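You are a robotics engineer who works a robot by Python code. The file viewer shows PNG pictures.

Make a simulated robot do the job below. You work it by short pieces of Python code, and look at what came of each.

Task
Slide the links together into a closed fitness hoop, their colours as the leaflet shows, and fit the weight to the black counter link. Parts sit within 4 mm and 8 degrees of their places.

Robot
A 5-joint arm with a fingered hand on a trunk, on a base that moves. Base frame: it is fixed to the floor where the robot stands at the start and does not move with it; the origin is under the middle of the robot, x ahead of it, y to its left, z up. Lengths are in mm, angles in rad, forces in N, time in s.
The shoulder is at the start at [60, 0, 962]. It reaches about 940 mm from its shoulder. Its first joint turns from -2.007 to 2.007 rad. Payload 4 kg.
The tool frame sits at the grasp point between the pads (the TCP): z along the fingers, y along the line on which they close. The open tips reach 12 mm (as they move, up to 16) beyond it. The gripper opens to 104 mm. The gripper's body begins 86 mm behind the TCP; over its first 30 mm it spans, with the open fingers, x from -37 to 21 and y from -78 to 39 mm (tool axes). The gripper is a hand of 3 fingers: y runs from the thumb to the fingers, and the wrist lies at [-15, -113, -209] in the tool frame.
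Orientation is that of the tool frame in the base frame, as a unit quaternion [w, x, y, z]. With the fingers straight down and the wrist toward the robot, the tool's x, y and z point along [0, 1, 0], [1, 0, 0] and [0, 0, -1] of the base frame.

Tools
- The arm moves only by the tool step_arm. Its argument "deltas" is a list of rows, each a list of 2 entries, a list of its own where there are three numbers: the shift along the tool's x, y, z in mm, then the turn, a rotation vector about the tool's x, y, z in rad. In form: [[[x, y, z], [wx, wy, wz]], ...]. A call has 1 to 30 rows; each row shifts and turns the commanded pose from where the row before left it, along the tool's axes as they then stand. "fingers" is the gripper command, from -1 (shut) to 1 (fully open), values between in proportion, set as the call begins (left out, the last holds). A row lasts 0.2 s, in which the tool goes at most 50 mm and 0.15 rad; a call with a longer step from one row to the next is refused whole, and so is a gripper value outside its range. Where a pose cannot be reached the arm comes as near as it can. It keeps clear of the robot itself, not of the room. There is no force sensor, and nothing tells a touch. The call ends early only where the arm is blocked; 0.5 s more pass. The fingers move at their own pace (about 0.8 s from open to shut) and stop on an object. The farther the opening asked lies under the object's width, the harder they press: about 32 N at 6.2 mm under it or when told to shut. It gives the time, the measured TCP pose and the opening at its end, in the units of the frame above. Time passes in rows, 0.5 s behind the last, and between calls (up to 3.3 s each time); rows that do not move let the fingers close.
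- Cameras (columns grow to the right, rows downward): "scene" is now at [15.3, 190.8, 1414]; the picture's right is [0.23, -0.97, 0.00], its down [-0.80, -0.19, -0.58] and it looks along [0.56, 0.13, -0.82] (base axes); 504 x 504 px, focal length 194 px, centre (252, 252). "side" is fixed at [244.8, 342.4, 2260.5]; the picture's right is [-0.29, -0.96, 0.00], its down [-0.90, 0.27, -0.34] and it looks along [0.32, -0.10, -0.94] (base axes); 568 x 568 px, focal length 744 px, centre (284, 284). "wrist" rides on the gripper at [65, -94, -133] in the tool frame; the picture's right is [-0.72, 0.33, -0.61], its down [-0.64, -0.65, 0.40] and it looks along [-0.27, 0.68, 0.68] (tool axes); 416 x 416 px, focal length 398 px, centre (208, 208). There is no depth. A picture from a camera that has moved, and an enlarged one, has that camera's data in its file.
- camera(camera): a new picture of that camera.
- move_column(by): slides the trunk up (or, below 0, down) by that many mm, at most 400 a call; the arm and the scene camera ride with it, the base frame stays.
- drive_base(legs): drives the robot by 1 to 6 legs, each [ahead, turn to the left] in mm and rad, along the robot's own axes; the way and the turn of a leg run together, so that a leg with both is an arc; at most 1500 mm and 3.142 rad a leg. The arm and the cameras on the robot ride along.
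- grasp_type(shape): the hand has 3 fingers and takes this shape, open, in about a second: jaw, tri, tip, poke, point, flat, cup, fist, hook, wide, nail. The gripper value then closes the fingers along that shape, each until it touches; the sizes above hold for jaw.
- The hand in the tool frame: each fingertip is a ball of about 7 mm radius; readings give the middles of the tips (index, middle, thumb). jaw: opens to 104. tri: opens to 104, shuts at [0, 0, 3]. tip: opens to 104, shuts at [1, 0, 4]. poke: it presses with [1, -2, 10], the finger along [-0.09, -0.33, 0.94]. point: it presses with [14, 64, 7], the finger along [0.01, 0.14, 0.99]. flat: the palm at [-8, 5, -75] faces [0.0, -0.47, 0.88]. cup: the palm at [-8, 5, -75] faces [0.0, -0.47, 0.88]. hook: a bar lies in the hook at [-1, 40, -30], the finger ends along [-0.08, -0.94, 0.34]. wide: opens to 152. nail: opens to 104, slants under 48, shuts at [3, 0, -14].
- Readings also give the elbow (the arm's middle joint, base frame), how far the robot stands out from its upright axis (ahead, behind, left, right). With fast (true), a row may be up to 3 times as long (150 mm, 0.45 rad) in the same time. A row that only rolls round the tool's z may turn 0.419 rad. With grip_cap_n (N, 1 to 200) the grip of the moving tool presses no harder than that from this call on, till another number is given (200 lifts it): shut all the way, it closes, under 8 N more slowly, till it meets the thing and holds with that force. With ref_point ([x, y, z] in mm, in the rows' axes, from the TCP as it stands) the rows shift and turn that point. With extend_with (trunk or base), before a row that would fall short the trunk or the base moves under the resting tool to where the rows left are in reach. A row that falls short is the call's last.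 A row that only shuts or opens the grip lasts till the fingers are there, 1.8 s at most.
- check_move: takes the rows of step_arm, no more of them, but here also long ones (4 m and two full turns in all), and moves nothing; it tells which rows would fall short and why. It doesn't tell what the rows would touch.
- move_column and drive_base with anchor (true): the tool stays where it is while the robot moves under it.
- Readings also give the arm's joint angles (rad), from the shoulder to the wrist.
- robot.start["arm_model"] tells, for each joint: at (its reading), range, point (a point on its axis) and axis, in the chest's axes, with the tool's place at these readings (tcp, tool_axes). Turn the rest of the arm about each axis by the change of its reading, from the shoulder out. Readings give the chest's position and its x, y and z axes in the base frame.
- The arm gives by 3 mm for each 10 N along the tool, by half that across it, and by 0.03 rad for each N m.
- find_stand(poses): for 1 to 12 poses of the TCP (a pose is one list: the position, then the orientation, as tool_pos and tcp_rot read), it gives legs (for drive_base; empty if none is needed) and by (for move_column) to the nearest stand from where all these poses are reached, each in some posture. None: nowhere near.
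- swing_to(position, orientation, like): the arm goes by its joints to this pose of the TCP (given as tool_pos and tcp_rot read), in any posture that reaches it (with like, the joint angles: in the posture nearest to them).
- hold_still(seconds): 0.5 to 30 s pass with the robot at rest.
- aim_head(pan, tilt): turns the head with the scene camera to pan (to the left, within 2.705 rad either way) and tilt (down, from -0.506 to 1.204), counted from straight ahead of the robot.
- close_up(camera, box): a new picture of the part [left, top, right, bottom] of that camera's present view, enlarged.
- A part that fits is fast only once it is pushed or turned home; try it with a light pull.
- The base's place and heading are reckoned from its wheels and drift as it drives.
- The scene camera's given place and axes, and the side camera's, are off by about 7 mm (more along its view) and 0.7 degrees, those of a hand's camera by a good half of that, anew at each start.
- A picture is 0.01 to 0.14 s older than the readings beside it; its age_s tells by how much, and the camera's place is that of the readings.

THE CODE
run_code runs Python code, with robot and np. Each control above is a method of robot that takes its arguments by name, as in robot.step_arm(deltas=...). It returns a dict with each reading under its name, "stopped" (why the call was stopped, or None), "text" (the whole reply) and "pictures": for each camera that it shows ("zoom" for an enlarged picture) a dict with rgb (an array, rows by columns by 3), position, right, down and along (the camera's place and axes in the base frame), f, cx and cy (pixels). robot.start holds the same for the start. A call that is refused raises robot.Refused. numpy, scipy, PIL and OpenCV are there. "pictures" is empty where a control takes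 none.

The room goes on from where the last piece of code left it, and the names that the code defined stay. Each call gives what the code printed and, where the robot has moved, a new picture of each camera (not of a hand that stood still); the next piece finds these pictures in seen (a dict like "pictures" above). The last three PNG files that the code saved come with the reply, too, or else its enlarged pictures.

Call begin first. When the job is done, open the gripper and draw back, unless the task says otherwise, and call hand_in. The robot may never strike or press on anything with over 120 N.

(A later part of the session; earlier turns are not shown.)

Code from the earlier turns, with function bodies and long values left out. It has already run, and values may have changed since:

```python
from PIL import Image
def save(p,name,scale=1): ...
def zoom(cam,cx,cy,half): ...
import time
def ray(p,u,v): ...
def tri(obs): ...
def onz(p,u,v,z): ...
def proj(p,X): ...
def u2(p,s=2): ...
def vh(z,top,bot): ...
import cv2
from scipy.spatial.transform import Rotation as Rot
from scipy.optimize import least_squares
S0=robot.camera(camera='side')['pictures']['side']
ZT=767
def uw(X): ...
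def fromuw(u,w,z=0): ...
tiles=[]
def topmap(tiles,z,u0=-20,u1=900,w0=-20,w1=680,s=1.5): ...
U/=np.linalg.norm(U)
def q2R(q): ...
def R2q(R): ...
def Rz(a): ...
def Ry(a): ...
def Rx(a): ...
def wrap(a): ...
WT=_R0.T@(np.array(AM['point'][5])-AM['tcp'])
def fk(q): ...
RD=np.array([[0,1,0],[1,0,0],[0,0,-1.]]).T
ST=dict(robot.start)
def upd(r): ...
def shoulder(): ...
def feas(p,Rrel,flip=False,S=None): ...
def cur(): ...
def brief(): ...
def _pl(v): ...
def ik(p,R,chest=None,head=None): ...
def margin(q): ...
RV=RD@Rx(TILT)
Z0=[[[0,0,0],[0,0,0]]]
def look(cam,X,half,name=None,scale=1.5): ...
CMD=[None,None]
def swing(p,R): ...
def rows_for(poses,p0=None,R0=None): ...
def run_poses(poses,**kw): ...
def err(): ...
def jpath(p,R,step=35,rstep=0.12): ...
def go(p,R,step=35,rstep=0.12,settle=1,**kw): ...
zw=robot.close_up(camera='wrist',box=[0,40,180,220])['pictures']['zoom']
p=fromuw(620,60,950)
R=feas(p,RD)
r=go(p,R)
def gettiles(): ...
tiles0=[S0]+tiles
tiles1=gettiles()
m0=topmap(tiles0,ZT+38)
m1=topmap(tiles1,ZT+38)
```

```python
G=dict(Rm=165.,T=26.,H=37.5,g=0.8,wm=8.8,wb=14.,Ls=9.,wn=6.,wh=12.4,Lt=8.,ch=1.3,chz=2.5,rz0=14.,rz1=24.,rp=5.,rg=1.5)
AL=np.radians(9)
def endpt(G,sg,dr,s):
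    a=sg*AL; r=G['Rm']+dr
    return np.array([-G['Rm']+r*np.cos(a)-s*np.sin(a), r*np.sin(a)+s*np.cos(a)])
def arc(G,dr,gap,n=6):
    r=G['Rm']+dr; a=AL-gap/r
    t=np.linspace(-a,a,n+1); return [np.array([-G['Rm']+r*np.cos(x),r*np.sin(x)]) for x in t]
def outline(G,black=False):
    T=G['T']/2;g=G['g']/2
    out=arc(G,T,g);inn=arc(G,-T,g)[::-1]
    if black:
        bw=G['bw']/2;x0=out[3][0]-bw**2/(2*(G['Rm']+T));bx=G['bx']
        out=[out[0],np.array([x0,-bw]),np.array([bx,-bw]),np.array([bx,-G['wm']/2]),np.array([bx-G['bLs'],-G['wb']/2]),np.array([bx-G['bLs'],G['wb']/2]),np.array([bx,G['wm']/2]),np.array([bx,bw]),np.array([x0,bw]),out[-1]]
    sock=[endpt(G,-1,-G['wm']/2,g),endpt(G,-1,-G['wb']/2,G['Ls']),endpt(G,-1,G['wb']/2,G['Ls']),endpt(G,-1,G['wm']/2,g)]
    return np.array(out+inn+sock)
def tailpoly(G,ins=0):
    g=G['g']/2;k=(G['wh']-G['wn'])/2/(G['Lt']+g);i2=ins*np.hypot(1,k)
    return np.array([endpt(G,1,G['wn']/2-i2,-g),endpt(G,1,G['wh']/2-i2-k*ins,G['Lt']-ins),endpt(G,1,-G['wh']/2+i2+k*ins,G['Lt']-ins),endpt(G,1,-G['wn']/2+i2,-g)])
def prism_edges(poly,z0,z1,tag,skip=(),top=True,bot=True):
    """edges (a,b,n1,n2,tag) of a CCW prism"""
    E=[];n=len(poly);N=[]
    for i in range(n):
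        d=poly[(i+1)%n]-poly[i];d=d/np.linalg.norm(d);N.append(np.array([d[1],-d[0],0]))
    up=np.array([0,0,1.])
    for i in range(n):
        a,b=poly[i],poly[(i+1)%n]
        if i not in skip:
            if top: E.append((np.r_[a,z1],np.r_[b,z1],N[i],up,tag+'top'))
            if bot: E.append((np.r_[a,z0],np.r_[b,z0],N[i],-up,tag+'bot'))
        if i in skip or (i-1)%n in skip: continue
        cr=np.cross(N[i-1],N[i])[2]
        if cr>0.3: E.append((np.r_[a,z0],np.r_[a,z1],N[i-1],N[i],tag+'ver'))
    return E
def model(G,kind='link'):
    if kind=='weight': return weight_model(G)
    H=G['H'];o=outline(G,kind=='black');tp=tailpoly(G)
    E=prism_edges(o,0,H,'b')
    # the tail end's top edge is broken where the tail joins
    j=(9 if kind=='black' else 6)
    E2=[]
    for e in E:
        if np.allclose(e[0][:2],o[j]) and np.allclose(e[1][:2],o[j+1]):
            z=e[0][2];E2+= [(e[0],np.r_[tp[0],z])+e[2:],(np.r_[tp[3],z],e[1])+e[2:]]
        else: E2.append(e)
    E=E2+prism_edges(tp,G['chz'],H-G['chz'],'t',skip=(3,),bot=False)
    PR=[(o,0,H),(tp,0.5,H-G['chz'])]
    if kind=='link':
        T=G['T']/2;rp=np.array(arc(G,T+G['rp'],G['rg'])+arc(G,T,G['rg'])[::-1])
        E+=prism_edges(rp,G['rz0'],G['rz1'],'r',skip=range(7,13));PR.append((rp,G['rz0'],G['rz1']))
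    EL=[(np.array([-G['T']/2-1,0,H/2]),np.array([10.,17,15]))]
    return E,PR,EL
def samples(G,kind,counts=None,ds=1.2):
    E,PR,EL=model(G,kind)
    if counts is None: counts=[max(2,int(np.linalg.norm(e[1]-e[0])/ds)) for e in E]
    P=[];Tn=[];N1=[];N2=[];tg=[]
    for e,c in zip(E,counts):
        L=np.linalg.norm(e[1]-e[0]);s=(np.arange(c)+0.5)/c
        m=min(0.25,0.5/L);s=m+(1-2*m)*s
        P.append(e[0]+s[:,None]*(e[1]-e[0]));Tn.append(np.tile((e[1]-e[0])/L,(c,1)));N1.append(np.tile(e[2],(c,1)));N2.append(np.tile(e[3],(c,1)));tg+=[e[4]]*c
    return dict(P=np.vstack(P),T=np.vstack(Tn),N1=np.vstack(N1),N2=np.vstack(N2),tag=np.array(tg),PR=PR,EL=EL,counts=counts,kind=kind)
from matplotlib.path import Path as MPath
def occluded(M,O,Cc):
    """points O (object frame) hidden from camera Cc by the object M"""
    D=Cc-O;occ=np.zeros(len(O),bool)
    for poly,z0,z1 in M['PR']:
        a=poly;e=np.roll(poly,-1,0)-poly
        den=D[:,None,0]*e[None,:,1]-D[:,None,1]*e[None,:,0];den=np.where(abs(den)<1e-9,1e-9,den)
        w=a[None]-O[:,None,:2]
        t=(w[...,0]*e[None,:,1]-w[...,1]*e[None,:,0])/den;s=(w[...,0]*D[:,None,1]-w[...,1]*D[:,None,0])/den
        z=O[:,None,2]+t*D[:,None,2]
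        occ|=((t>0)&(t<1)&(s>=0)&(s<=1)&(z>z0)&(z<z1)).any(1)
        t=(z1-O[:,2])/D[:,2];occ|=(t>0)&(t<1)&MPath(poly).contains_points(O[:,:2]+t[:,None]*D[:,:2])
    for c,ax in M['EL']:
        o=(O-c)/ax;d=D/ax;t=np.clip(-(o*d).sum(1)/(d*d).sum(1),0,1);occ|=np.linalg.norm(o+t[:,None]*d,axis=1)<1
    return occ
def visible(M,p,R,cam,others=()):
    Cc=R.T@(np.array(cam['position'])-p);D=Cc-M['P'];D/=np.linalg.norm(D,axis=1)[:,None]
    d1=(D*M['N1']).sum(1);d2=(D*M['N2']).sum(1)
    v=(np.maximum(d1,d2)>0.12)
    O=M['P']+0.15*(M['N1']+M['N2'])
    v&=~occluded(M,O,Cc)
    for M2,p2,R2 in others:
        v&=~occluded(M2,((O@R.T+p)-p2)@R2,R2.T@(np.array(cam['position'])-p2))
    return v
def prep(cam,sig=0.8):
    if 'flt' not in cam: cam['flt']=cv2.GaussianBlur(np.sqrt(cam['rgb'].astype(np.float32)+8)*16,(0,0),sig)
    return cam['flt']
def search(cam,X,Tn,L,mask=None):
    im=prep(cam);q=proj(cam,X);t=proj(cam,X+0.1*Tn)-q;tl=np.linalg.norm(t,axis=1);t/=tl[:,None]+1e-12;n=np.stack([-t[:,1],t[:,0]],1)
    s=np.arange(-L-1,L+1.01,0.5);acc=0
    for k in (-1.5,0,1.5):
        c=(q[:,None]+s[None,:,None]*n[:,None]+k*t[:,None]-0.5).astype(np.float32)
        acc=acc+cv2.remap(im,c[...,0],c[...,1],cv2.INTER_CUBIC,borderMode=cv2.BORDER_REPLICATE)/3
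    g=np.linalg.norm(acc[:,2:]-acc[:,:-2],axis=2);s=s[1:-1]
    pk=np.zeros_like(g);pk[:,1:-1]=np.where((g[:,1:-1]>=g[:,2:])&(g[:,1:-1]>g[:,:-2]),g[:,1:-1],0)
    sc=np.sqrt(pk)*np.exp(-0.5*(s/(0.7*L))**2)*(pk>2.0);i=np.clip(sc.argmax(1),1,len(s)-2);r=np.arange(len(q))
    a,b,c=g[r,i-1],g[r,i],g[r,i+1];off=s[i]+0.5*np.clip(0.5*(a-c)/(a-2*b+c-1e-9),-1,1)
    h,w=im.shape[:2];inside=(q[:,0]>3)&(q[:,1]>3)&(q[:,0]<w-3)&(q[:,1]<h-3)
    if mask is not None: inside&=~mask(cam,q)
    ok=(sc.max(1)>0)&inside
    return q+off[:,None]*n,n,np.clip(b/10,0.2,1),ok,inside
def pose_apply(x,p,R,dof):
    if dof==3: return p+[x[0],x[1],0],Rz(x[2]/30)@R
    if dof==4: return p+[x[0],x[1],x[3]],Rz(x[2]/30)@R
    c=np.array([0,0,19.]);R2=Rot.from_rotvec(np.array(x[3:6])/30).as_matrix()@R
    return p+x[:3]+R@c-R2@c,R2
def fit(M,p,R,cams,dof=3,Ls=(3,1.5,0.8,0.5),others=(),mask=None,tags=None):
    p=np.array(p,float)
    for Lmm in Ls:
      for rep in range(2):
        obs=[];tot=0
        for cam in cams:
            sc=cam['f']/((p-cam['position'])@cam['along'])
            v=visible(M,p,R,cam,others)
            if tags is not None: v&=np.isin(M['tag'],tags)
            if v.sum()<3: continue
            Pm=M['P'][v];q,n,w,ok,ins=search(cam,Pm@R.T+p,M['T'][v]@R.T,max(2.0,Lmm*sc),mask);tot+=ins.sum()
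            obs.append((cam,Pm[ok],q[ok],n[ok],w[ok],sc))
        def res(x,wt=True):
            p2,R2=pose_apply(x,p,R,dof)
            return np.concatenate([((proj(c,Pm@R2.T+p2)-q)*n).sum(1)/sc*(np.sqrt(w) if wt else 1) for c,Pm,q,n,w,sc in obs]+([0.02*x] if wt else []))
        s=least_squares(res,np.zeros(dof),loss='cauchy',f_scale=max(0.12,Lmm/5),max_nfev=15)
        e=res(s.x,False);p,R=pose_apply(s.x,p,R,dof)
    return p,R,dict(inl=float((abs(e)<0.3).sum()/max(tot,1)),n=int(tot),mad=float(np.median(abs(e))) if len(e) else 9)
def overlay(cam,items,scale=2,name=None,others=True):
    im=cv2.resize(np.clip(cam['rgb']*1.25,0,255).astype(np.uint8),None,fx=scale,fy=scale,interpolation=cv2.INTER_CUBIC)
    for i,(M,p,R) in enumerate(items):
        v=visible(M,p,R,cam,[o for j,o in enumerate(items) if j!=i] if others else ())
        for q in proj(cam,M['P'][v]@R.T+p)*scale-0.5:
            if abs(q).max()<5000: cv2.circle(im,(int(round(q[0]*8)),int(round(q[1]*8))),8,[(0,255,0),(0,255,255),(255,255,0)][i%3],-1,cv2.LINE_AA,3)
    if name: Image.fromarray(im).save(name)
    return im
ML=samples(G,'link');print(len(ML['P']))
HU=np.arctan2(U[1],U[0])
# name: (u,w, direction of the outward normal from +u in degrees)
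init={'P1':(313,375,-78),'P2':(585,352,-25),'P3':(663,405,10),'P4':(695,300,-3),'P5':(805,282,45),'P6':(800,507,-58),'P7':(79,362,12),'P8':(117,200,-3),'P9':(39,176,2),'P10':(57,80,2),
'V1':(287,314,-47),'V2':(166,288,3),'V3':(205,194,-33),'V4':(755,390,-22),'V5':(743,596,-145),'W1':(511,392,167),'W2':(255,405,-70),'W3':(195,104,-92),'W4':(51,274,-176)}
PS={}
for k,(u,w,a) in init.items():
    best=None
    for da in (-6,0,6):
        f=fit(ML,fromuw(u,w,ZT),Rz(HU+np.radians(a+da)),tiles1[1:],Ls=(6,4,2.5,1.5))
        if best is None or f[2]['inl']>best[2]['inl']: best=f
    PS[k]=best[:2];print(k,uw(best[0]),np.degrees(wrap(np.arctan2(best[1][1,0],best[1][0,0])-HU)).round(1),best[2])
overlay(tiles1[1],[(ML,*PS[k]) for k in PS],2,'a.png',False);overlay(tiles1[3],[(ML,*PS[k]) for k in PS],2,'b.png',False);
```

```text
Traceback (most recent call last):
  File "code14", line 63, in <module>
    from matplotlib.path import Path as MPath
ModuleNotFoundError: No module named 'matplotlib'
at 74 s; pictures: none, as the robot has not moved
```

```python
def inpoly(poly,Q):
    a=poly[None];b=np.roll(poly,-1,0)[None];x=Q[:,0:1];y=Q[:,1:2]
    c=((a[...,1]>y)!=(b[...,1]>y))&(x<(b[...,0]-a[...,0])*(y-a[...,1])/(b[...,1]-a[...,1]+1e-12)+a[...,0])
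    return c.sum(1)%2==1
def occluded(M,O,Cc):
    D=Cc-O;occ=np.zeros(len(O),bool)
    for poly,z0,z1 in M['PR']:
        a=poly;e=np.roll(poly,-1,0)-poly
        den=D[:,None,0]*e[None,:,1]-D[:,None,1]*e[None,:,0];den=np.where(abs(den)<1e-9,1e-9,den)
        w=a[None]-O[:,None,:2]
        t=(w[...,0]*e[None,:,1]-w[...,1]*e[None,:,0])/den;s=(w[...,0]*D[:,None,1]-w[...,1]*D[:,None,0])/den
        z=O[:,None,2]+t*D[:,None,2]
        occ|=((t>0)&(t<1)&(s>=0)&(s<=1)&(z>z0)&(z<z1)).any(1)
        t=(z1-O[:,2])/D[:,2];occ|=(t>0)&(t<1)&inpoly(poly,O[:,:2]+t[:,None]*D[:,:2])
    for c,ax in M['EL']:
        o=(O-c)/ax;d=D/ax;t=np.clip(-(o*d).sum(1)/(d*d).sum(1),0,1);occ|=np.linalg.norm(o+t[:,None]*d,axis=1)<1
    return occ
def visible(M,p,R,cam,others=()):
    Cc=R.T@(np.array(cam['position'])-p);D=Cc-M['P'];D/=np.linalg.norm(D,axis=1)[:,None]
    d1=(D*M['N1']).sum(1);d2=(D*M['N2']).sum(1)
    v=(np.maximum(d1,d2)>0.12)
    O=M['P']+0.15*(M['N1']+M['N2'])
    v&=~occluded(M,O,Cc)
    for M2,p2,R2 in others:
        v&=~occluded(M2,((O@R.T+p)-p2)@R2,R2.T@(np.array(cam['position'])-p2))
    return v
def prep(cam,sig=0.8):
    if 'flt' not in cam: cam['flt']=cv2.GaussianBlur(np.sqrt(cam['rgb'].astype(np.float32)+8)*16,(0,0),sig)
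    return cam['flt']
def search(cam,X,Tn,L,mask=None):
    im=prep(cam);q=proj(cam,X);t=proj(cam,X+0.1*Tn)-q;tl=np.linalg.norm(t,axis=1);t/=tl[:,None]+1e-12;n=np.stack([-t[:,1],t[:,0]],1)
    s=np.arange(-L-1,L+1.01,0.5);acc=0
    for k in (-1.5,0,1.5):
        c=(q[:,None]+s[None,:,None]*n[:,None]+k*t[:,None]-0.5).astype(np.float32)
        acc=acc+cv2.remap(im,c[...,0],c[...,1],cv2.INTER_CUBIC,borderMode=cv2.BORDER_REPLICATE)/3
    g=np.linalg.norm(acc[:,2:]-acc[:,:-2],axis=2);s=s[1:-1]
    pk=np.zeros_like(g);pk[:,1:-1]=np.where((g[:,1:-1]>=g[:,2:])&(g[:,1:-1]>g[:,:-2]),g[:,1:-1],0)
    sc=np.sqrt(pk)*np.exp(-0.5*(s/(0.7*L))**2)*(pk>2.0);i=np.clip(sc.argmax(1),1,len(s)-2);r=np.arange(len(q))
    a,b,c=g[r,i-1],g[r,i],g[r,i+1];off=s[i]+0.5*np.clip(0.5*(a-c)/(a-2*b+c-1e-9),-1,1)
    h,w=im.shape[:2];inside=(q[:,0]>3)&(q[:,1]>3)&(q[:,0]<w-3)&(q[:,1]<h-3)
    if mask is not None: inside&=~mask(cam,q)
    ok=(sc.max(1)>0)&inside
    return q+off[:,None]*n,n,np.clip(b/10,0.2,1),ok,inside
def pose_apply(x,p,R,dof):
    if dof==3: return p+[x[0],x[1],0],Rz(x[2]/30)@R
    if dof==4: return p+[x[0],x[1],x[3]],Rz(x[2]/30)@R
    c=np.array([0,0,19.]);R2=Rot.from_rotvec(np.array(x[3:6])/30).as_matrix()@R
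    return p+x[:3]+R@c-R2@c,R2
def fit(M,p,R,cams,dof=3,Ls=(3,1.5,0.8,0.5),others=(),mask=None,tags=None):
    p=np.array(p,float)
    for Lmm in Ls:
      for rep in range(2):
        obs=[];tot=0
        for cam in cams:
            sc=cam['f']/((p-cam['position'])@cam['along'])
            q=proj(cam,p)[0];h=cam['rgb'].shape[0]
            if q.min()<-60*sc or q.max()>h+60*sc: continue
            v=visible(M,p,R,cam,others)
            if tags is not None: v&=np.isin(M['tag'],tags)
            if v.sum()<3: continue
            Pm=M['P'][v];q,n,w,ok,ins=search(cam,Pm@R.T+p,M['T'][v]@R.T,max(2.0,Lmm*sc),mask);tot+=ins.sum()
            if ok.sum(): obs.append((cam,Pm[ok],q[ok],n[ok],w[ok],sc))
        if not obs: return p,R,dict(inl=0,n=0,mad=9)
        def res(x,wt=True):
            p2,R2=pose_apply(x,p,R,dof)
            return np.concatenate([((proj(c,Pm@R2.T+p2)-q)*n).sum(1)/sc*(np.sqrt(w) if wt else 1) for c,Pm,q,n,w,sc in obs]+([0.02*x] if wt else []))
        s=least_squares(res,np.zeros(dof),loss='cauchy',f_scale=max(0.12,Lmm/5),max_nfev=15)
        e=res(s.x,False);p,R=pose_apply(s.x,p,R,dof)
    return p,R,dict(inl=round(float((abs(e)<0.3).sum()/max(tot,1)),2),n=int(tot),mad=round(float(np.median(abs(e))),3))
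def overlay(cam,items,scale=2,name=None,others=True):
    im=cv2.resize(np.clip(cam['rgb']*1.25,0,255).astype(np.uint8),None,fx=scale,fy=scale,interpolation=cv2.INTER_CUBIC)
    for i,(M,p,R) in enumerate(items):
        v=visible(M,p,R,cam,[o for j,o in enumerate(items) if j!=i] if others else ())
        for q in proj(cam,M['P'][v]@R.T+p)*scale-0.5:
            if abs(q).max()<5000: cv2.circle(im,(int(round(q[0]*8)),int(round(q[1]*8))),8,[(0,255,0),(0,255,255),(255,255,0)][i%3],-1,cv2.LINE_AA,3)
    if name: Image.fromarray(im).save(name)
    return im
ML=samples(G,'link');print(len(ML['P']))
HU=np.arctan2(U[1],U[0])
def yaw(R): return np.arctan2(R[1,0],R[0,0])
def ydeg(R): return round(float(np.degrees(wrap(yaw(R)-HU))),2)
init={'P1':(313,375,-78),'P2':(585,352,-25),'P3':(663,405,10),'P4':(695,300,-3),'P5':(805,282,45),'P6':(800,507,-58),'P7':(79,362,12),'P8':(117,200,-3),'P9':(39,176,2),'P10':(57,80,2),
'V1':(287,314,-47),'V2':(166,288,3),'V3':(205,194,-33),'V4':(755,390,-22),'V5':(743,596,-145),'W1':(511,392,167),'W2':(255,405,-70),'W3':(195,104,-92),'W4':(51,274,-176)}
PS={};t=time.time()
for k,(u,w,a) in init.items():
    best=None
    for da in (-6,0,6):
        f=fit(ML,fromuw(u,w,ZT),Rz(HU+np.radians(a+da)),tiles1[1:],Ls=(6,4,2.5,1.5))
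        if best is None or f[2]['inl']>best[2]['inl']: best=f
    PS[k]=best[:2];print(k,uw(best[0]),ydeg(best[1]),best[2])
print(time.time()-t)
overlay(tiles1[1],[(ML,*PS[k]) for k in PS],2,'a.png',False);overlay(tiles1[3],[(ML,*PS[k]) for k in PS],2,'b.png',False);
```

```text
646
P1 [313.036 380.178] -77.26 {'inl': 0.62, 'n': 643, 'mad': 0.194}
P2 [588.51  352.627] -24.11 {'inl': 0.61, 'n': 506, 'mad': 0.197}
P3 [668.654 404.005] 9.82 {'inl': 0.69, 'n': 471, 'mad': 0.172}
P4 [700.88  298.888] 0.53 {'inl': 0.69, 'n': 399, 'mad': 0.145}
P5 [809.79  280.017] 44.77 {'inl': 0.55, 'n': 341, 'mad': 0.263}
P6 [801.997 505.276] -55.48 {'inl': 0.24, 'n': 392, 'mad': 0.62}
P7 [ 78.511 358.077] 11.32 {'inl': 0.6, 'n': 381, 'mad': 0.248}
P8 [117.149 197.935] -3.16 {'inl': 0.49, 'n': 391, 'mad': 0.312}
P9 [ 39.324 174.297] 0.43 {'inl': 0.49, 'n': 364, 'mad': 0.303}
P10 [57.64  76.807] 3.4 {'inl': 0.49, 'n': 366, 'mad': 0.307}
V1 [286.196 315.92 ] -47.25 {'inl': 0.73, 'n': 411, 'mad': 0.135}
V2 [166.805 285.765] 3.85 {'inl': 0.61, 'n': 385, 'mad': 0.211}
V3 [203.71  195.328] -34.93 {'inl': 0.51, 'n': 388, 'mad': 0.287}
V4 [758.116 390.075] -19.39 {'inl': 0.59, 'n': 427, 'mad': 0.183}
V5 [744.569 600.493] -151.47 {'inl': 0.59, 'n': 517, 'mad': 0.219}
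W1 [508.428 396.434] 166.41 {'inl': 0.57, 'n': 399, 'mad': 0.205}
W2 [255.036 404.186] -71.14 {'inl': 0.64, 'n': 579, 'mad': 0.195}
W3 [194.803 102.484] -93.37 {'inl': 0.58, 'n': 384, 'mad': 0.238}
W4 [ 49.246 276.989] -177.72 {'inl': 0.73, 'n': 370, 'mad': 0.165}
5.557164430618286
at 74 s; pictures: a.png, b.png
```

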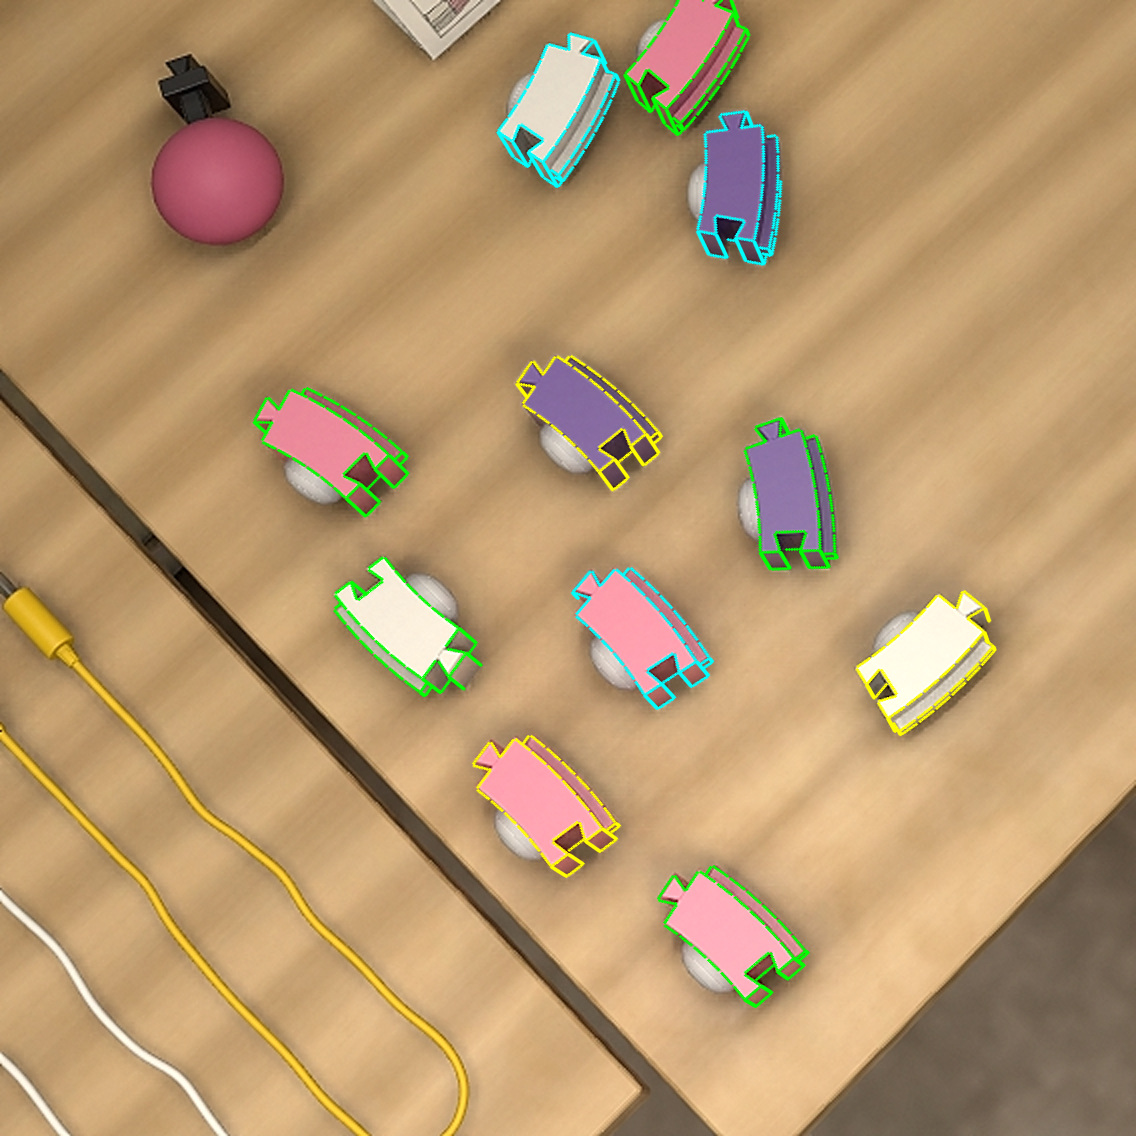

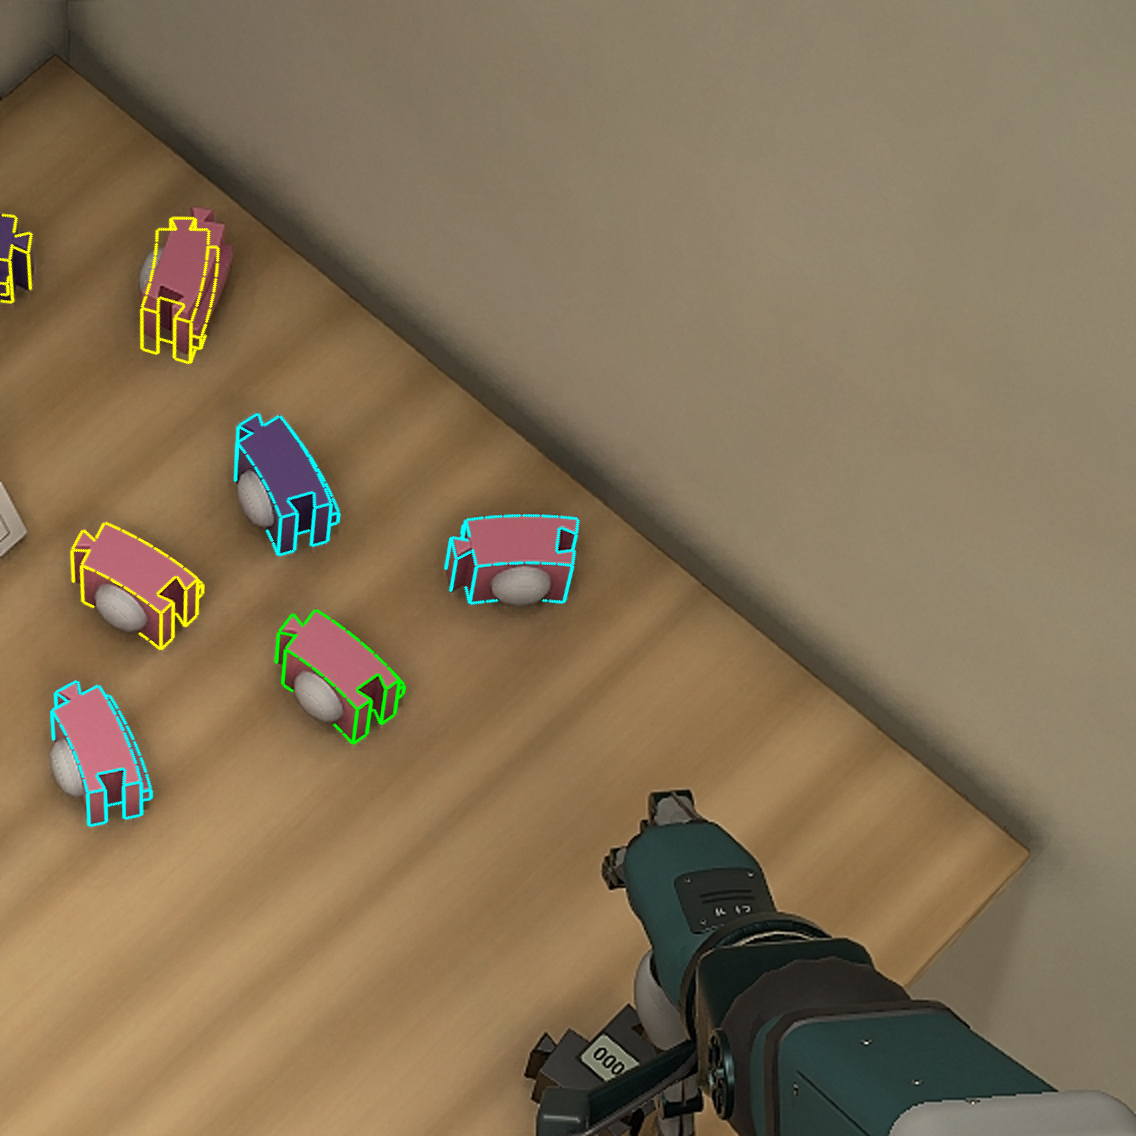

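```python
def zoom_at(cam,pic,X,half):
    c=proj(pic,X)[0];n=pic['rgb'].shape[0];c=np.clip(c,half,n-half)
    return robot.close_up(camera=cam,box=[float(c[0]-half),float(c[1]-half),float(c[0]+half),float(c[1]+half)])['pictures']['zoom']
PS['P6']=fit(ML,fromuw(808,512,ZT),Rz(HU+np.radians(-55)),tiles1[1:],Ls=(5,4,2.5,1.5))[:2]
ZS={}
for k in PS:
    ZS[k]=zoom_at('side',S0,PS[k][0]+[0,0,19],47.3)
    f=fit(ML,*PS[k],[ZS[k]],Ls=(2,1,0.6));PS[k]=f[:2]
def refine_model(G,keys,data,kind='link',Lmm=0.8,dofs=None,iters=3):
    """data: list of [p,R,cams,dof]"""
    for it in range(iters):
        M=samples(G,kind);obs=[]
        for i,(p,R,cams,dof) in enumerate(data):
            for cam in cams:
                sc=cam['f']/((p-cam['position'])@cam['along']);v=np.where(visible(M,p,R,cam))[0]
                q,n,w,ok,ins=search(cam,M['P'][v]@R.T+p,M['T'][v]@R.T,max(2,Lmm*sc),cam.get('mask'))
                obs.append((i,cam,v[ok],q[ok],n[ok],w[ok],sc))
        dP=[]
        for kk in keys:
            G2=dict(G);G2[kk]+=0.01;dP.append((samples(G2,kind,M['counts'])['P']-M['P'])/0.01)
        dP=np.array(dP);off=np.cumsum([len(keys)]+[d[3] for d in data])
        def res(x):
            P=M['P']+np.tensordot(x[:len(keys)],dP,1);o=[]
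            ps=[pose_apply(x[off[i]:off[i+1]],d[0],d[1],d[3]) for i,d in enumerate(data)]
            for i,cam,v,q,n,w,sc in obs: o.append(((proj(cam,P[v]@ps[i][1].T+ps[i][0])-q)*n).sum(1)/sc*np.sqrt(w))
            return np.concatenate(o+[0.03*x])
        s=least_squares(res,np.zeros(off[-1]),loss='cauchy',f_scale=0.12,max_nfev=12)
        for j,kk in enumerate(keys): G[kk]+=s.x[j]
        for i,d in enumerate(data): d[0],d[1]=pose_apply(s.x[off[i]:off[i+1]],d[0],d[1],d[3])
        print(it,np.median(abs(s.fun)).round(3),{k:round(float(v),2) for k,v in G.items()})
    return G
data=[[*PS[k],[ZS[k]],3] for k in PS]
G=refine_model(G,[k for k in G if k!='ch'],data,iters=4,Lmm=1.0)
ML=samples(G,'link')
for k,d in zip(PS,data):
    f=fit(ML,d[0],d[1],d[2],Ls=(0.6,));PS[k]=f[:2];print(k,uw(f[0]),ydeg(f[1]),f[2])
overlay(ZS['P3'],[(ML,*PS[k]) for k in PS],2,'a.png',False);overlay(ZS['V3'],[(ML,*PS[k]) for k in PS],2,'b.png',False);
```

```text
0 0.082 {'Rm': 171.28, 'T': 25.85, 'H': 37.7, 'g': 2.45, 'wm': 8.22, 'wb': 13.98, 'Ls': 9.44, 'wn': 6.49, 'wh': 12.45, 'Lt': 7.18, 'ch': 1.3, 'chz': 2.81, 'rz0': 14.37, 'rz1': 23.34, 'rp': 5.06, 'rg': 3.0}
1 0.081 {'Rm': 170.87, 'T': 25.83, 'H': 37.72, 'g': 2.3, 'wm': 8.2, 'wb': 13.94, 'Ls': 9.37, 'wn': 6.57, 'wh': 12.45, 'Lt': 7.25, 'ch': 1.3, 'chz': 2.82, 'rz0': 14.4, 'rz1': 23.25, 'rp': 5.07, 'rg': 2.95}
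2 0.081 {'Rm': 170.5, 'T': 25.83, 'H': 37.73, 'g': 2.19, 'wm': 8.2, 'wb': 13.95, 'Ls': 9.31, 'wn': 6.57, 'wh': 12.43, 'Lt': 7.31, 'ch': 1.3, 'chz': 2.83, 'rz0': 14.4, 'rz1': 23.25, 'rp': 5.07, 'rg': 2.9}
3 0.081 {'Rm': 170.46, 'T': 25.82, 'H': 37.73, 'g': 2.17, 'wm': 8.2, 'wb': 13.94, 'Ls': 9.3, 'wn': 6.61, 'wh': 12.43, 'Lt': 7.31, 'ch': 1.3, 'chz': 2.82, 'rz0': 14.4, 'rz1': 23.24, 'rp': 5.07, 'rg': 2.9}
P1 [313.128 380.206] -77.01 {'inl': 0.91, 'n': 455, 'mad': 0.06}
P2 [588.395 352.682] -24.18 {'inl': 0.94, 'n': 399, 'mad': 0.068}
P3 [668.562 404.013] 9.61 {'inl': 0.91, 'n': 392, 'mad': 0.08}
P4 [700.806 298.938] 0.37 {'inl': 0.93, 'n': 392, 'mad': 0.072}
P5 [809.549 280.064] 45.28 {'inl': 0.94, 'n': 333, 'mad': 0.071}
P6 [806.3   509.227] -57.75 {'inl': 0.36, 'n': 398, 'mad': 0.285}
P7 [ 78.557 358.21 ] 11.32 {'inl': 0.98, 'n': 379, 'mad': 0.083}
P8 [117.186 198.13 ] -3.37 {'inl': 0.87, 'n': 363, 'mad': 0.122}
P9 [ 39.667 174.401] -0.24 {'inl': 0.88, 'n': 363, 'mad': 0.108}
P10 [58.007 77.023] 2.59 {'inl': 0.92, 'n': 364, 'mad': 0.102}
V1 [286.246 315.931] -47.23 {'inl': 0.93, 'n': 409, 'mad': 0.099}
V2 [166.776 285.997] 3.85 {'inl': 0.95, 'n': 384, 'mad': 0.113}
V3 [203.76  195.263] -35.08 {'inl': 0.92, 'n': 361, 'mad': 0.13}
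V4 [758.097 390.087] -19.29 {'inl': 0.94, 'n': 423, 'mad': 0.068}
V5 [744.445 600.477] -151.82 {'inl': 0.93, 'n': 396, 'mad': 0.078}
W1 [508.514 396.257] 166.39 {'inl': 0.92, 'n': 396, 'mad': 0.062}
W2 [254.977 404.142] -70.86 {'inl': 0.92, 'n': 455, 'mad': 0.06}
W3 [194.751 102.537] -93.28 {'inl': 0.94, 'n': 388, 'mad': 0.061}
W4 [ 49.252 276.927] -177.5 {'inl': 0.94, 'n': 366, 'mad': 0.054}
at 81 s; pictures: a.png, b.png
```

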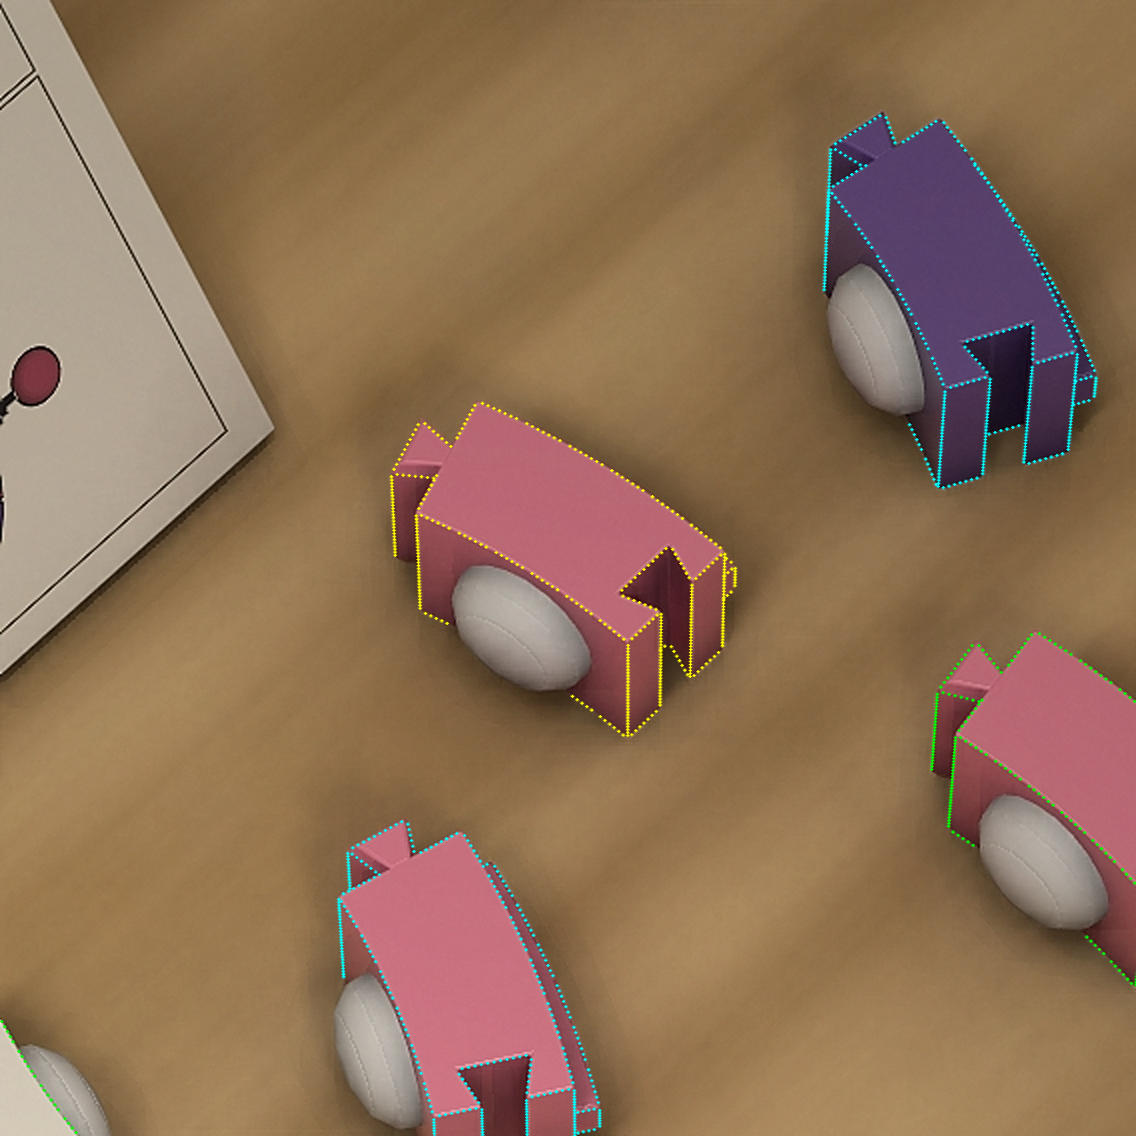

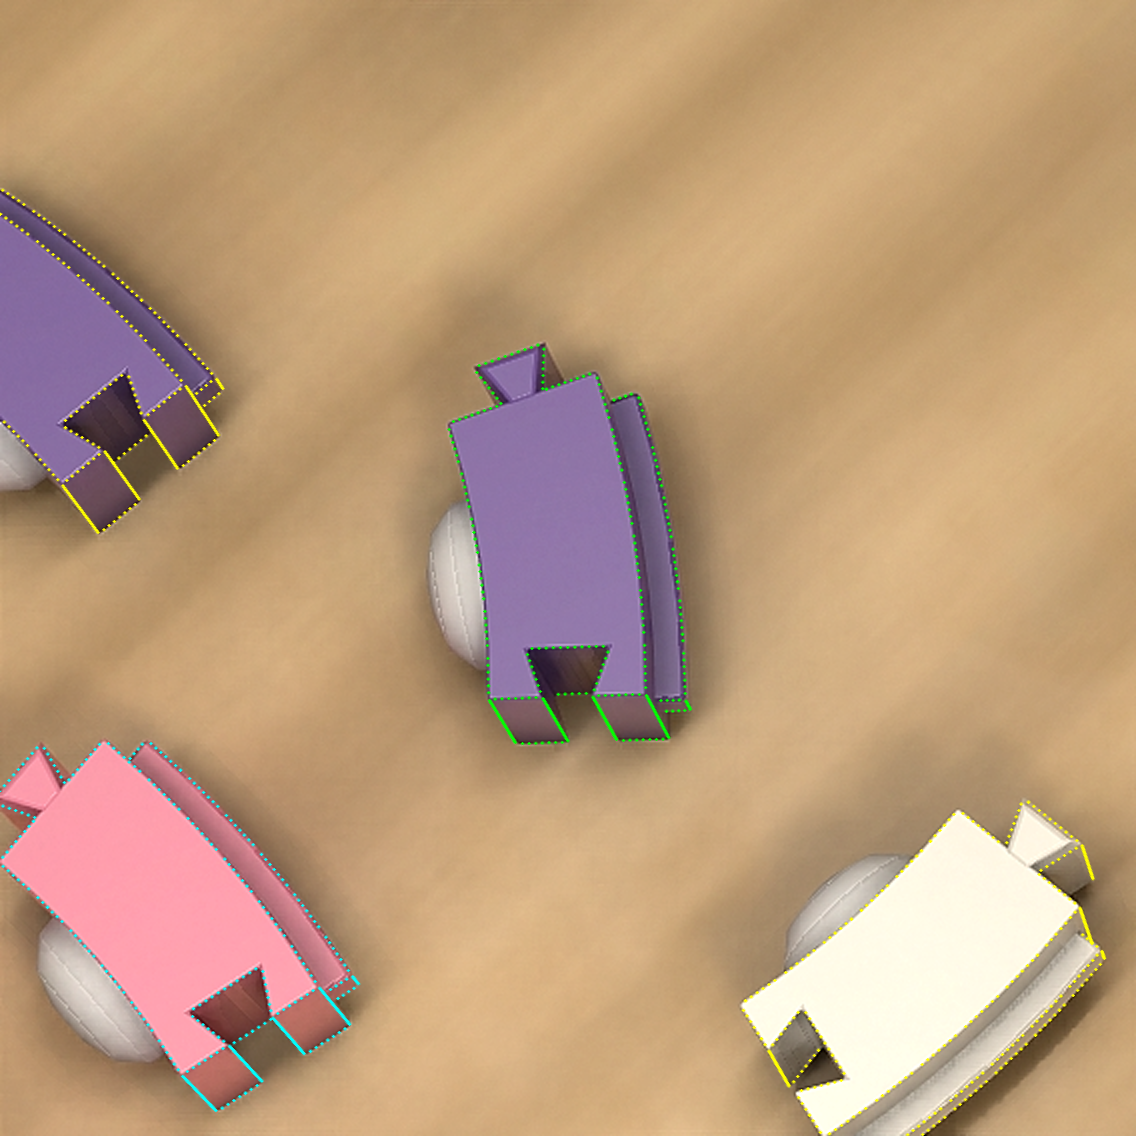

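```python
G['Rm'],G['g'],G['Ls'],G['Lt'],G['rg']=165.8,0.7,8.57,8.04,2.2
ML=samples(G,'link')
def wpic(): return robot.camera(camera='wrist')['pictures']['wrist']
p=fromuw(440,130,830);R=feas(p,RD);r=go(p+[0,0,60],R,fingers=0.2);r=go(p,R,settle=4)
HM={}
for g in (0.45,0.2,0.0,-0.25,-0.4,-0.5):
    r=upd(robot.step_arm(deltas=Z0*7,fingers=g));w=wpic();HM[g]=w['rgb'];print(g,ST['grip_width'],ST['fingertips'])
r=upd(robot.step_arm(deltas=Z0*4,fingers=0.2))
def handmask(rgb):
    f=cv2.GaussianBlur(rgb.astype(np.float32),(0,0),1.2);m=((f[...,0]-f[...,2])/(f[...,0]+8)<0.3)
    m=cv2.morphologyEx(m.astype(np.uint8),cv2.MORPH_CLOSE,np.ones((9,9)));return cv2.dilate(m,np.ones((5,5)))>0
MK={g:handmask(HM[g]) for g in HM}
ims=[np.where(MK[g][...,None],HM[g]*[1,1.6,1.6],HM[g]).clip(0,255).astype(np.uint8) for g in HM]
Image.fromarray(np.vstack([np.hstack(ims[:3]),np.hstack(ims[3:])])).save('a.png')
pc,Rc=cur();print(Rc.T@(w['position']-pc),Rc.T@w['right'],Rc.T@w['down'],Rc.T@w['along'],w['f'])
```

```text
0.45 74.6 [[7.5, 44.4, 4.4], [-8.7, 44.0, 3.7], [0.3, -47.0, 3.0]]
0.2 61.1 [[7.5, 37.9, 3.4], [-8.9, 37.9, 3.1], [0.4, -38.4, 2.9]]
0.0 51.2 [[7.8, 33.5, 3.3], [-8.4, 32.6, 4.1], [0.4, -33.4, 3.6]]
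-0.25 38.4 [[7.8, 25.6, 3.8], [-9.2, 25.6, 3.5], [-0.1, -27.4, 2.8]]
-0.4 29.3 [[8.7, 22.5, 4.6], [-9.5, 22.2, 4.6], [0.4, -24.3, 3.1]]
-0.5 24.2 [[8.1, 19.9, 3.9], [-8.7, 19.6, 4.4], [0.2, -19.4, 2.9]]
[  65.969  -95.324 -132.09 ] [-0.722  0.321 -0.613] [-0.636 -0.655  0.407] [-0.271  0.684  0.677] 398.5
at 99 s; pictures: scene, wrist, side, a.png
```

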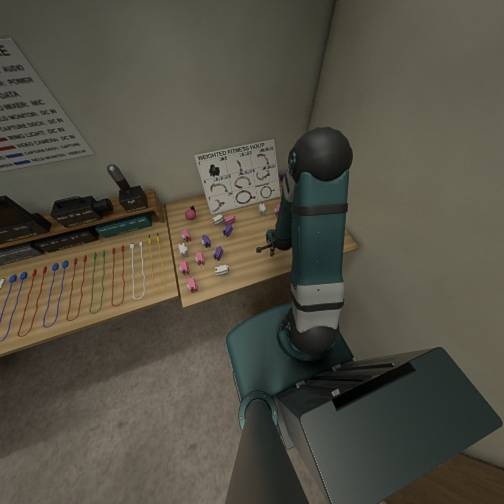

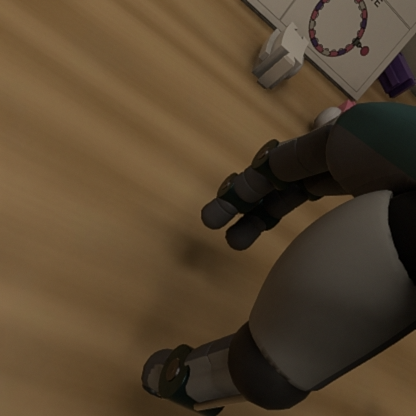

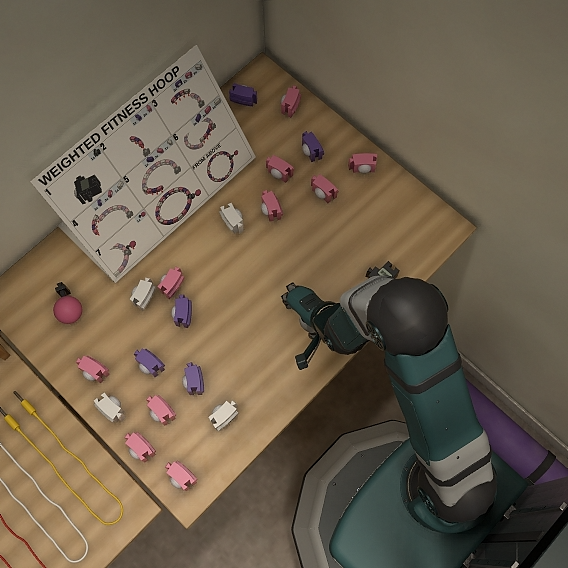

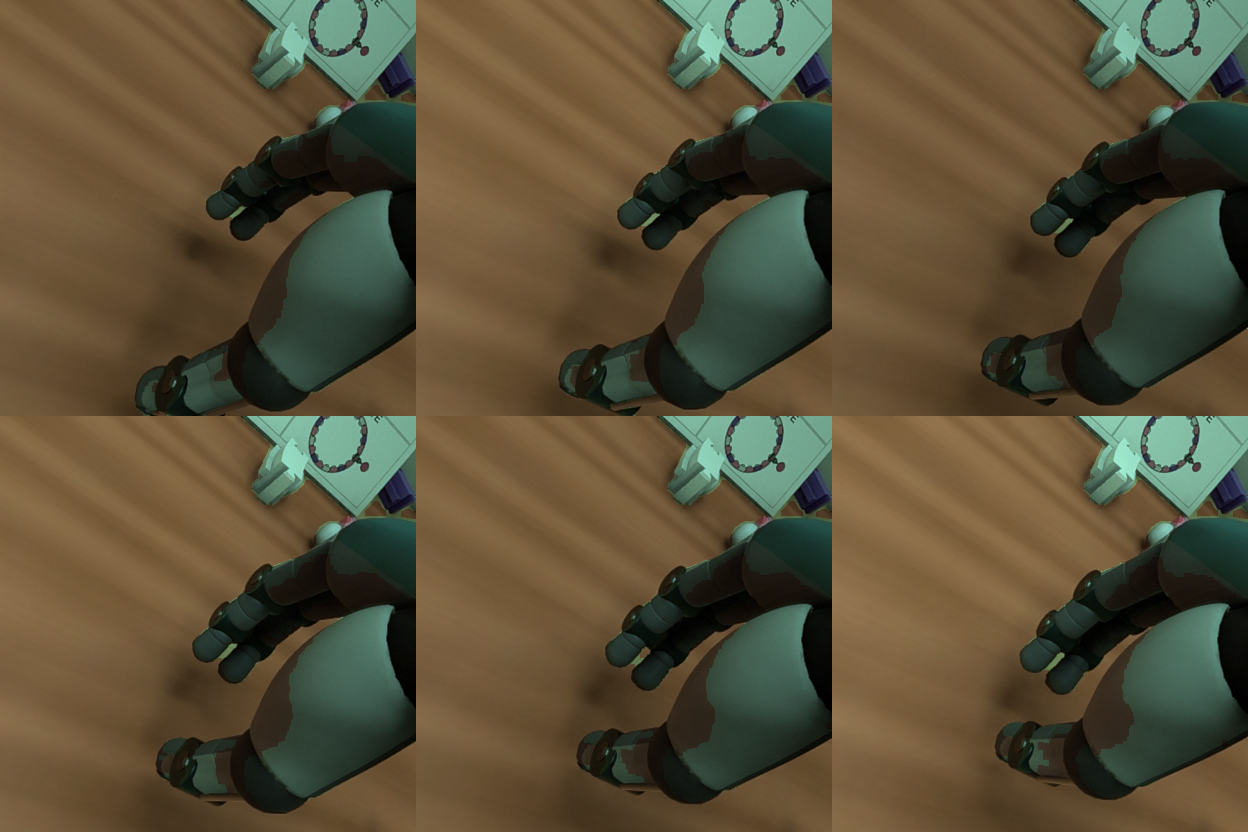

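```python
CAMT=dict(position=np.array([65,-94,-133.]),right=np.array([-0.722,0.325,-0.611]),down=np.array([-0.638,-0.653,0.407]),along=np.array([-0.268,0.684,0.678]),f=398.5,cx=208,cy=208)
def handmask(tips=None):
    tips=np.array(ST['fingertips'] if tips is None else tips,float);q=proj(CAMT,tips)
    m=np.zeros((416,416),np.uint8)
    cv2.fillPoly(m,[np.array([(416,95),(360,95),(325,120),(325,200),(275,243),(247,290),(240,318),(222,340),(222,385),(240,416),(416,416)])],1)
    def cap(a,b,r): cv2.line(m,tuple(int(x) for x in a),tuple(int(x) for x in b),1,int(2*r))
    cap(q[2],(260,358),33);cap(q[2]+[12,5],q[2]+[50,12],36)
    cap(q[0],q[0]+[22,-27],22);cap(q[0]+[22,-27],(275,162),26);cap((275,162),(345,140),34)
    cap(q[1],(330,180),24)
    return m>0
def mkmask(m):
    def f(cam,q):
        if cam.get('name')!='wrist': return np.zeros(len(q),bool)
        u=np.clip(208+(q[:,0]-cam['cx'])*398.5/cam['f'],0,415).astype(int);v=np.clip(208+(q[:,1]-cam['cy'])*398.5/cam['f'],0,415).astype(int)
        return m[v,u]
    return f
def campose(p,R): return dict(CAMT,position=p+R@CAMT['position'],right=R@CAMT['right'],down=R@CAMT['down'],along=R@CAMT['along'])
def Rbeta(b): return RD@Ry(b)
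def viewpose(X,px,z,Rrel=None,Rabs=None,flip=False):
    p=np.array([X[0],X[1],z],float)
    for i in range(8):
        R=Rabs if Rabs is not None else feas(p,Rrel,flip)
        p[:2]+=(X-onz(campose(p,R),px[0],px[1],X[2]))[:2]
    return p,(Rabs if Rabs is not None else feas(p,Rrel,flip))
def wzoom(X,rad=42):
    """enlarged wrist picture round the point X (rad mm)"""
    c=campose(*cur());sc=398.5/((X-c['position'])@c['along'])
    z=zoom_at('wrist',dict(c,rgb=np.zeros((416,416,3))),X,min(208,rad*sc));z['name']='wrist';z['mask']=mkmask(handmask());z['tool']=cur();z['q']=np.array(ST['joint angles']);z['cmd']=(CMD[0].copy(),CMD[1].copy())
    return z
X=PS['V3'][0]+[0,0,19]
az=np.arctan2(*(X-shoulder())[[1,0]])
views=[]
for Rrel,Rabs,px,z in [(RD,None,(120,250),845),(RD,None,(130,110),845),(RD,None,(110,260),900),(Rbeta(0.5),None,(120,240),850),(Rbeta(-0.5),None,(120,240),850),
        (None,Rz(az)@RV,(120,240),865),(None,Rz(az+1.0)@RV,(120,240),865),(None,Rz(az+2)@RV,(120,240),865),(None,Rz(az-1)@RV,(120,240),865),(None,Rz(az-2)@RV,(120,240),865)]:
    p,R=viewpose(X,px,z,Rrel,Rabs);c=campose(p,R);print(uw(p),p[2],ik(p,R),margin(ik(p,R)).round(2),c['position'][2].round(),np.linalg.norm(X-c['position']).round());views.append((p,R))
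```

```text
[234.513 173.205] 845.0 [-0.226  0.541  0.     2.317  0.    -0.362  0.   ] 0.25 978.0 231.0
[289.65   82.863] 845.0 [-0.127  0.435  0.     2.627  0.    -0.566  0.   ] -0.06 978.0 288.0
[231.199 148.825] 900.0 [-0.246  0.333  0.     2.408  0.    -0.245  0.   ] 0.16 1033.0 291.0
[241.015 124.321] 850.0 [-0.187  0.557  0.     2.585  0.    -0.794  0.738] -0.02 998.0 266.0
[226.49  172.943] 850.0 [-0.304  0.554  0.     2.396  0.    -0.602 -0.737] 0.17 936.0 231.0
[226.651 212.348] 865.0 [-0.231  0.761  0.     1.624  0.     0.756 -0.079] 0.94 1028.0 245.0
[201.752 223.756] 865.0 [-0.338  0.791  0.     1.565  0.     0.785 -0.972] 1.0 1028.0 245.0
[178.699 208.968] 865.0 [-0.426  0.709  0.     1.727  0.     0.706 -1.884] 0.84 1028.0 245.0
[230.504 185.232] 865.0 [-0.183  0.647  0.     1.848  0.     0.647  0.873] 0.72 1028.0 245.0
[209.769 167.339] 865.0 [-0.255  0.553  0.     2.034  0.     0.556  1.945] 0.53 1028.0 245.0
at 99 s; pictures: none, as the robot has not moved
```

```python
X=PS['V1'][0]+[0,0,19]
az=np.arctan2(*(X-shoulder())[[1,0]])
views=[]
for Rrel,Rabs,px,z in [(RD,None,(120,250),845),(RD,None,(130,110),845),(RD,None,(110,260),900),(Rbeta(0.5),None,(120,240),852),(Rbeta(-0.5),None,(120,240),852),
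        (None,Rz(az)@RV,(120,240),868),(None,Rz(az+1.0)@RV,(120,240),868),(None,Rz(az+2)@RV,(120,240),868),(None,Rz(az-1)@RV,(120,240),868),(None,Rz(az-2)@RV,(120,240),868)]:
    p,R=viewpose(X,px,z,Rrel,Rabs);assert margin(ik(p,R))>0.1;views.append((p,R))
go(CMD[0]+[0,0,50],CMD[1])
CAL=[]
for i,(p,R) in enumerate(views):
    if i==0 or i>=3: go(CMD[0]+[0,0,max(0,885-CMD[0][2])],CMD[1],settle=0);go(np.r_[p[:2],885],R,settle=0)
    go(p,R,settle=2);z=wzoom(X,50);CAL.append(z)
    pc,Rc=cur();print(i,*err(),Rc.T@(z['position']-pc),CMD[1].T@(z['position']-CMD[0]))
FT=[fit(ML,*PS['V1'],[z],dof=6,Ls=(10,6,4,2.5,1.5,0.8,0.5),mask=z['mask']) for z in CAL]
for f in FT: print(f[0]-PS['V1'][0],np.degrees(Rot.from_matrix(f[1]@PS['V1'][1].T).as_rotvec()),f[2])
ims=[overlay(z,[(ML,f[0],f[1])],1) for z,f in zip(CAL,FT)]
Image.fromarray(np.vstack([np.hstack(ims[:4]),np.hstack(ims[4:8]),np.hstack(ims[8:]+ims[:2])])).save('a.png')
```

```text
0 [-2.119 -0.196  1.9  ] [ 0.199 -0.113  0.099] [  65.188  -94.725 -131.802] [  65.675  -97.218 -133.5  ]
1 [ 0.14  1.59 -1.5 ] [ 0.255 -0.024  0.007] [  63.936  -96.039 -131.581] [  64.79   -95.531 -130.1  ]
2 [-0.933 -0.596  0.7  ] [-0.044  0.156  0.177] [  64.992  -94.974 -132.492] [  64.577  -95.92  -133.5  ]
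3 [-0.46  -0.825  1.2  ] [ 0.108 -0.162  0.023] [  65.136  -95.377 -132.345] [  64.534  -96.178 -133.732]
4 [-0.048 -0.984 -1.5  ] [-0.088 -0.172  0.036] [  64.036  -94.98  -132.161] [  64.836  -95.961 -130.454]
5 [-1.081 -1.901 -0.8  ] [-0.005 -0.025  0.089] [  65.133  -95.221 -134.372] [  64.243  -96.421 -132.442]
6 [-0.697  0.122  0.6  ] [ 0.025 -0.179  0.073] [  64.008  -94.741 -131.704] [  65.213  -94.972 -132.031]
7 [ 1.297 -0.769 -0.9  ] [0.053 0.063 0.187] [  66.137  -93.277 -134.818] [  66.193  -94.294 -132.917]
8 [ 0.657  0.751 -0.8  ] [-0.01  -0.05  -0.221] [  63.664  -94.64  -132.764] [  64.566  -93.831 -132.389]
9 [0.324 0.106 0.   ] [ 0.14  -0.181  0.309] [  63.429  -96.349 -131.72 ] [  63.2    -96.548 -131.845]
[23.934 10.369 18.47 ] [ 20.427 -51.213   3.985] {'inl': 0.39, 'n': 251, 'mad': 0.112}
[ 38.368  15.184 -10.602] [  9.267 -30.524 -21.277] {'inl': 0.36, 'n': 402, 'mad': 0.196}
[17.71   4.659 35.913] [ 13.332 -53.978   0.228] {'inl': 0.36, 'n': 354, 'mad': 0.189}
[ 41.067  14.337 -28.271] [  3.804 -27.861 -12.832] {'inl': 0.29, 'n': 371, 'mad': 0.164}
[ 43.813  21.961 -20.996] [ 11.632 -22.652 -10.915] {'inl': 0.41, 'n': 369, 'mad': 0.151}
[10.032  3.453 14.93 ] [-0.116 -1.179 -0.606] {'inl': 0.95, 'n': 183, 'mad': 0.075}
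[28.266  4.446 -6.286] [  6.987 -35.476   4.925] {'inl': 0.31, 'n': 357, 'mad': 0.186}
[ 8.221 18.834 -2.033] [ 29.283 -11.646  -1.418] {'inl': 0.47, 'n': 289, 'mad': 0.1}
[ 9.935  0.812 16.661] [ 0.725 -0.581 -0.7  ] {'inl': 0.9, 'n': 267, 'mad': 0.089}
[ 4.674  0.241 14.194] [ 0.208  1.194 -0.759] {'inl': 0.84, 'n': 237, 'mad': 0.064}
at 135 s; pictures: scene, wrist, side, a.png
```

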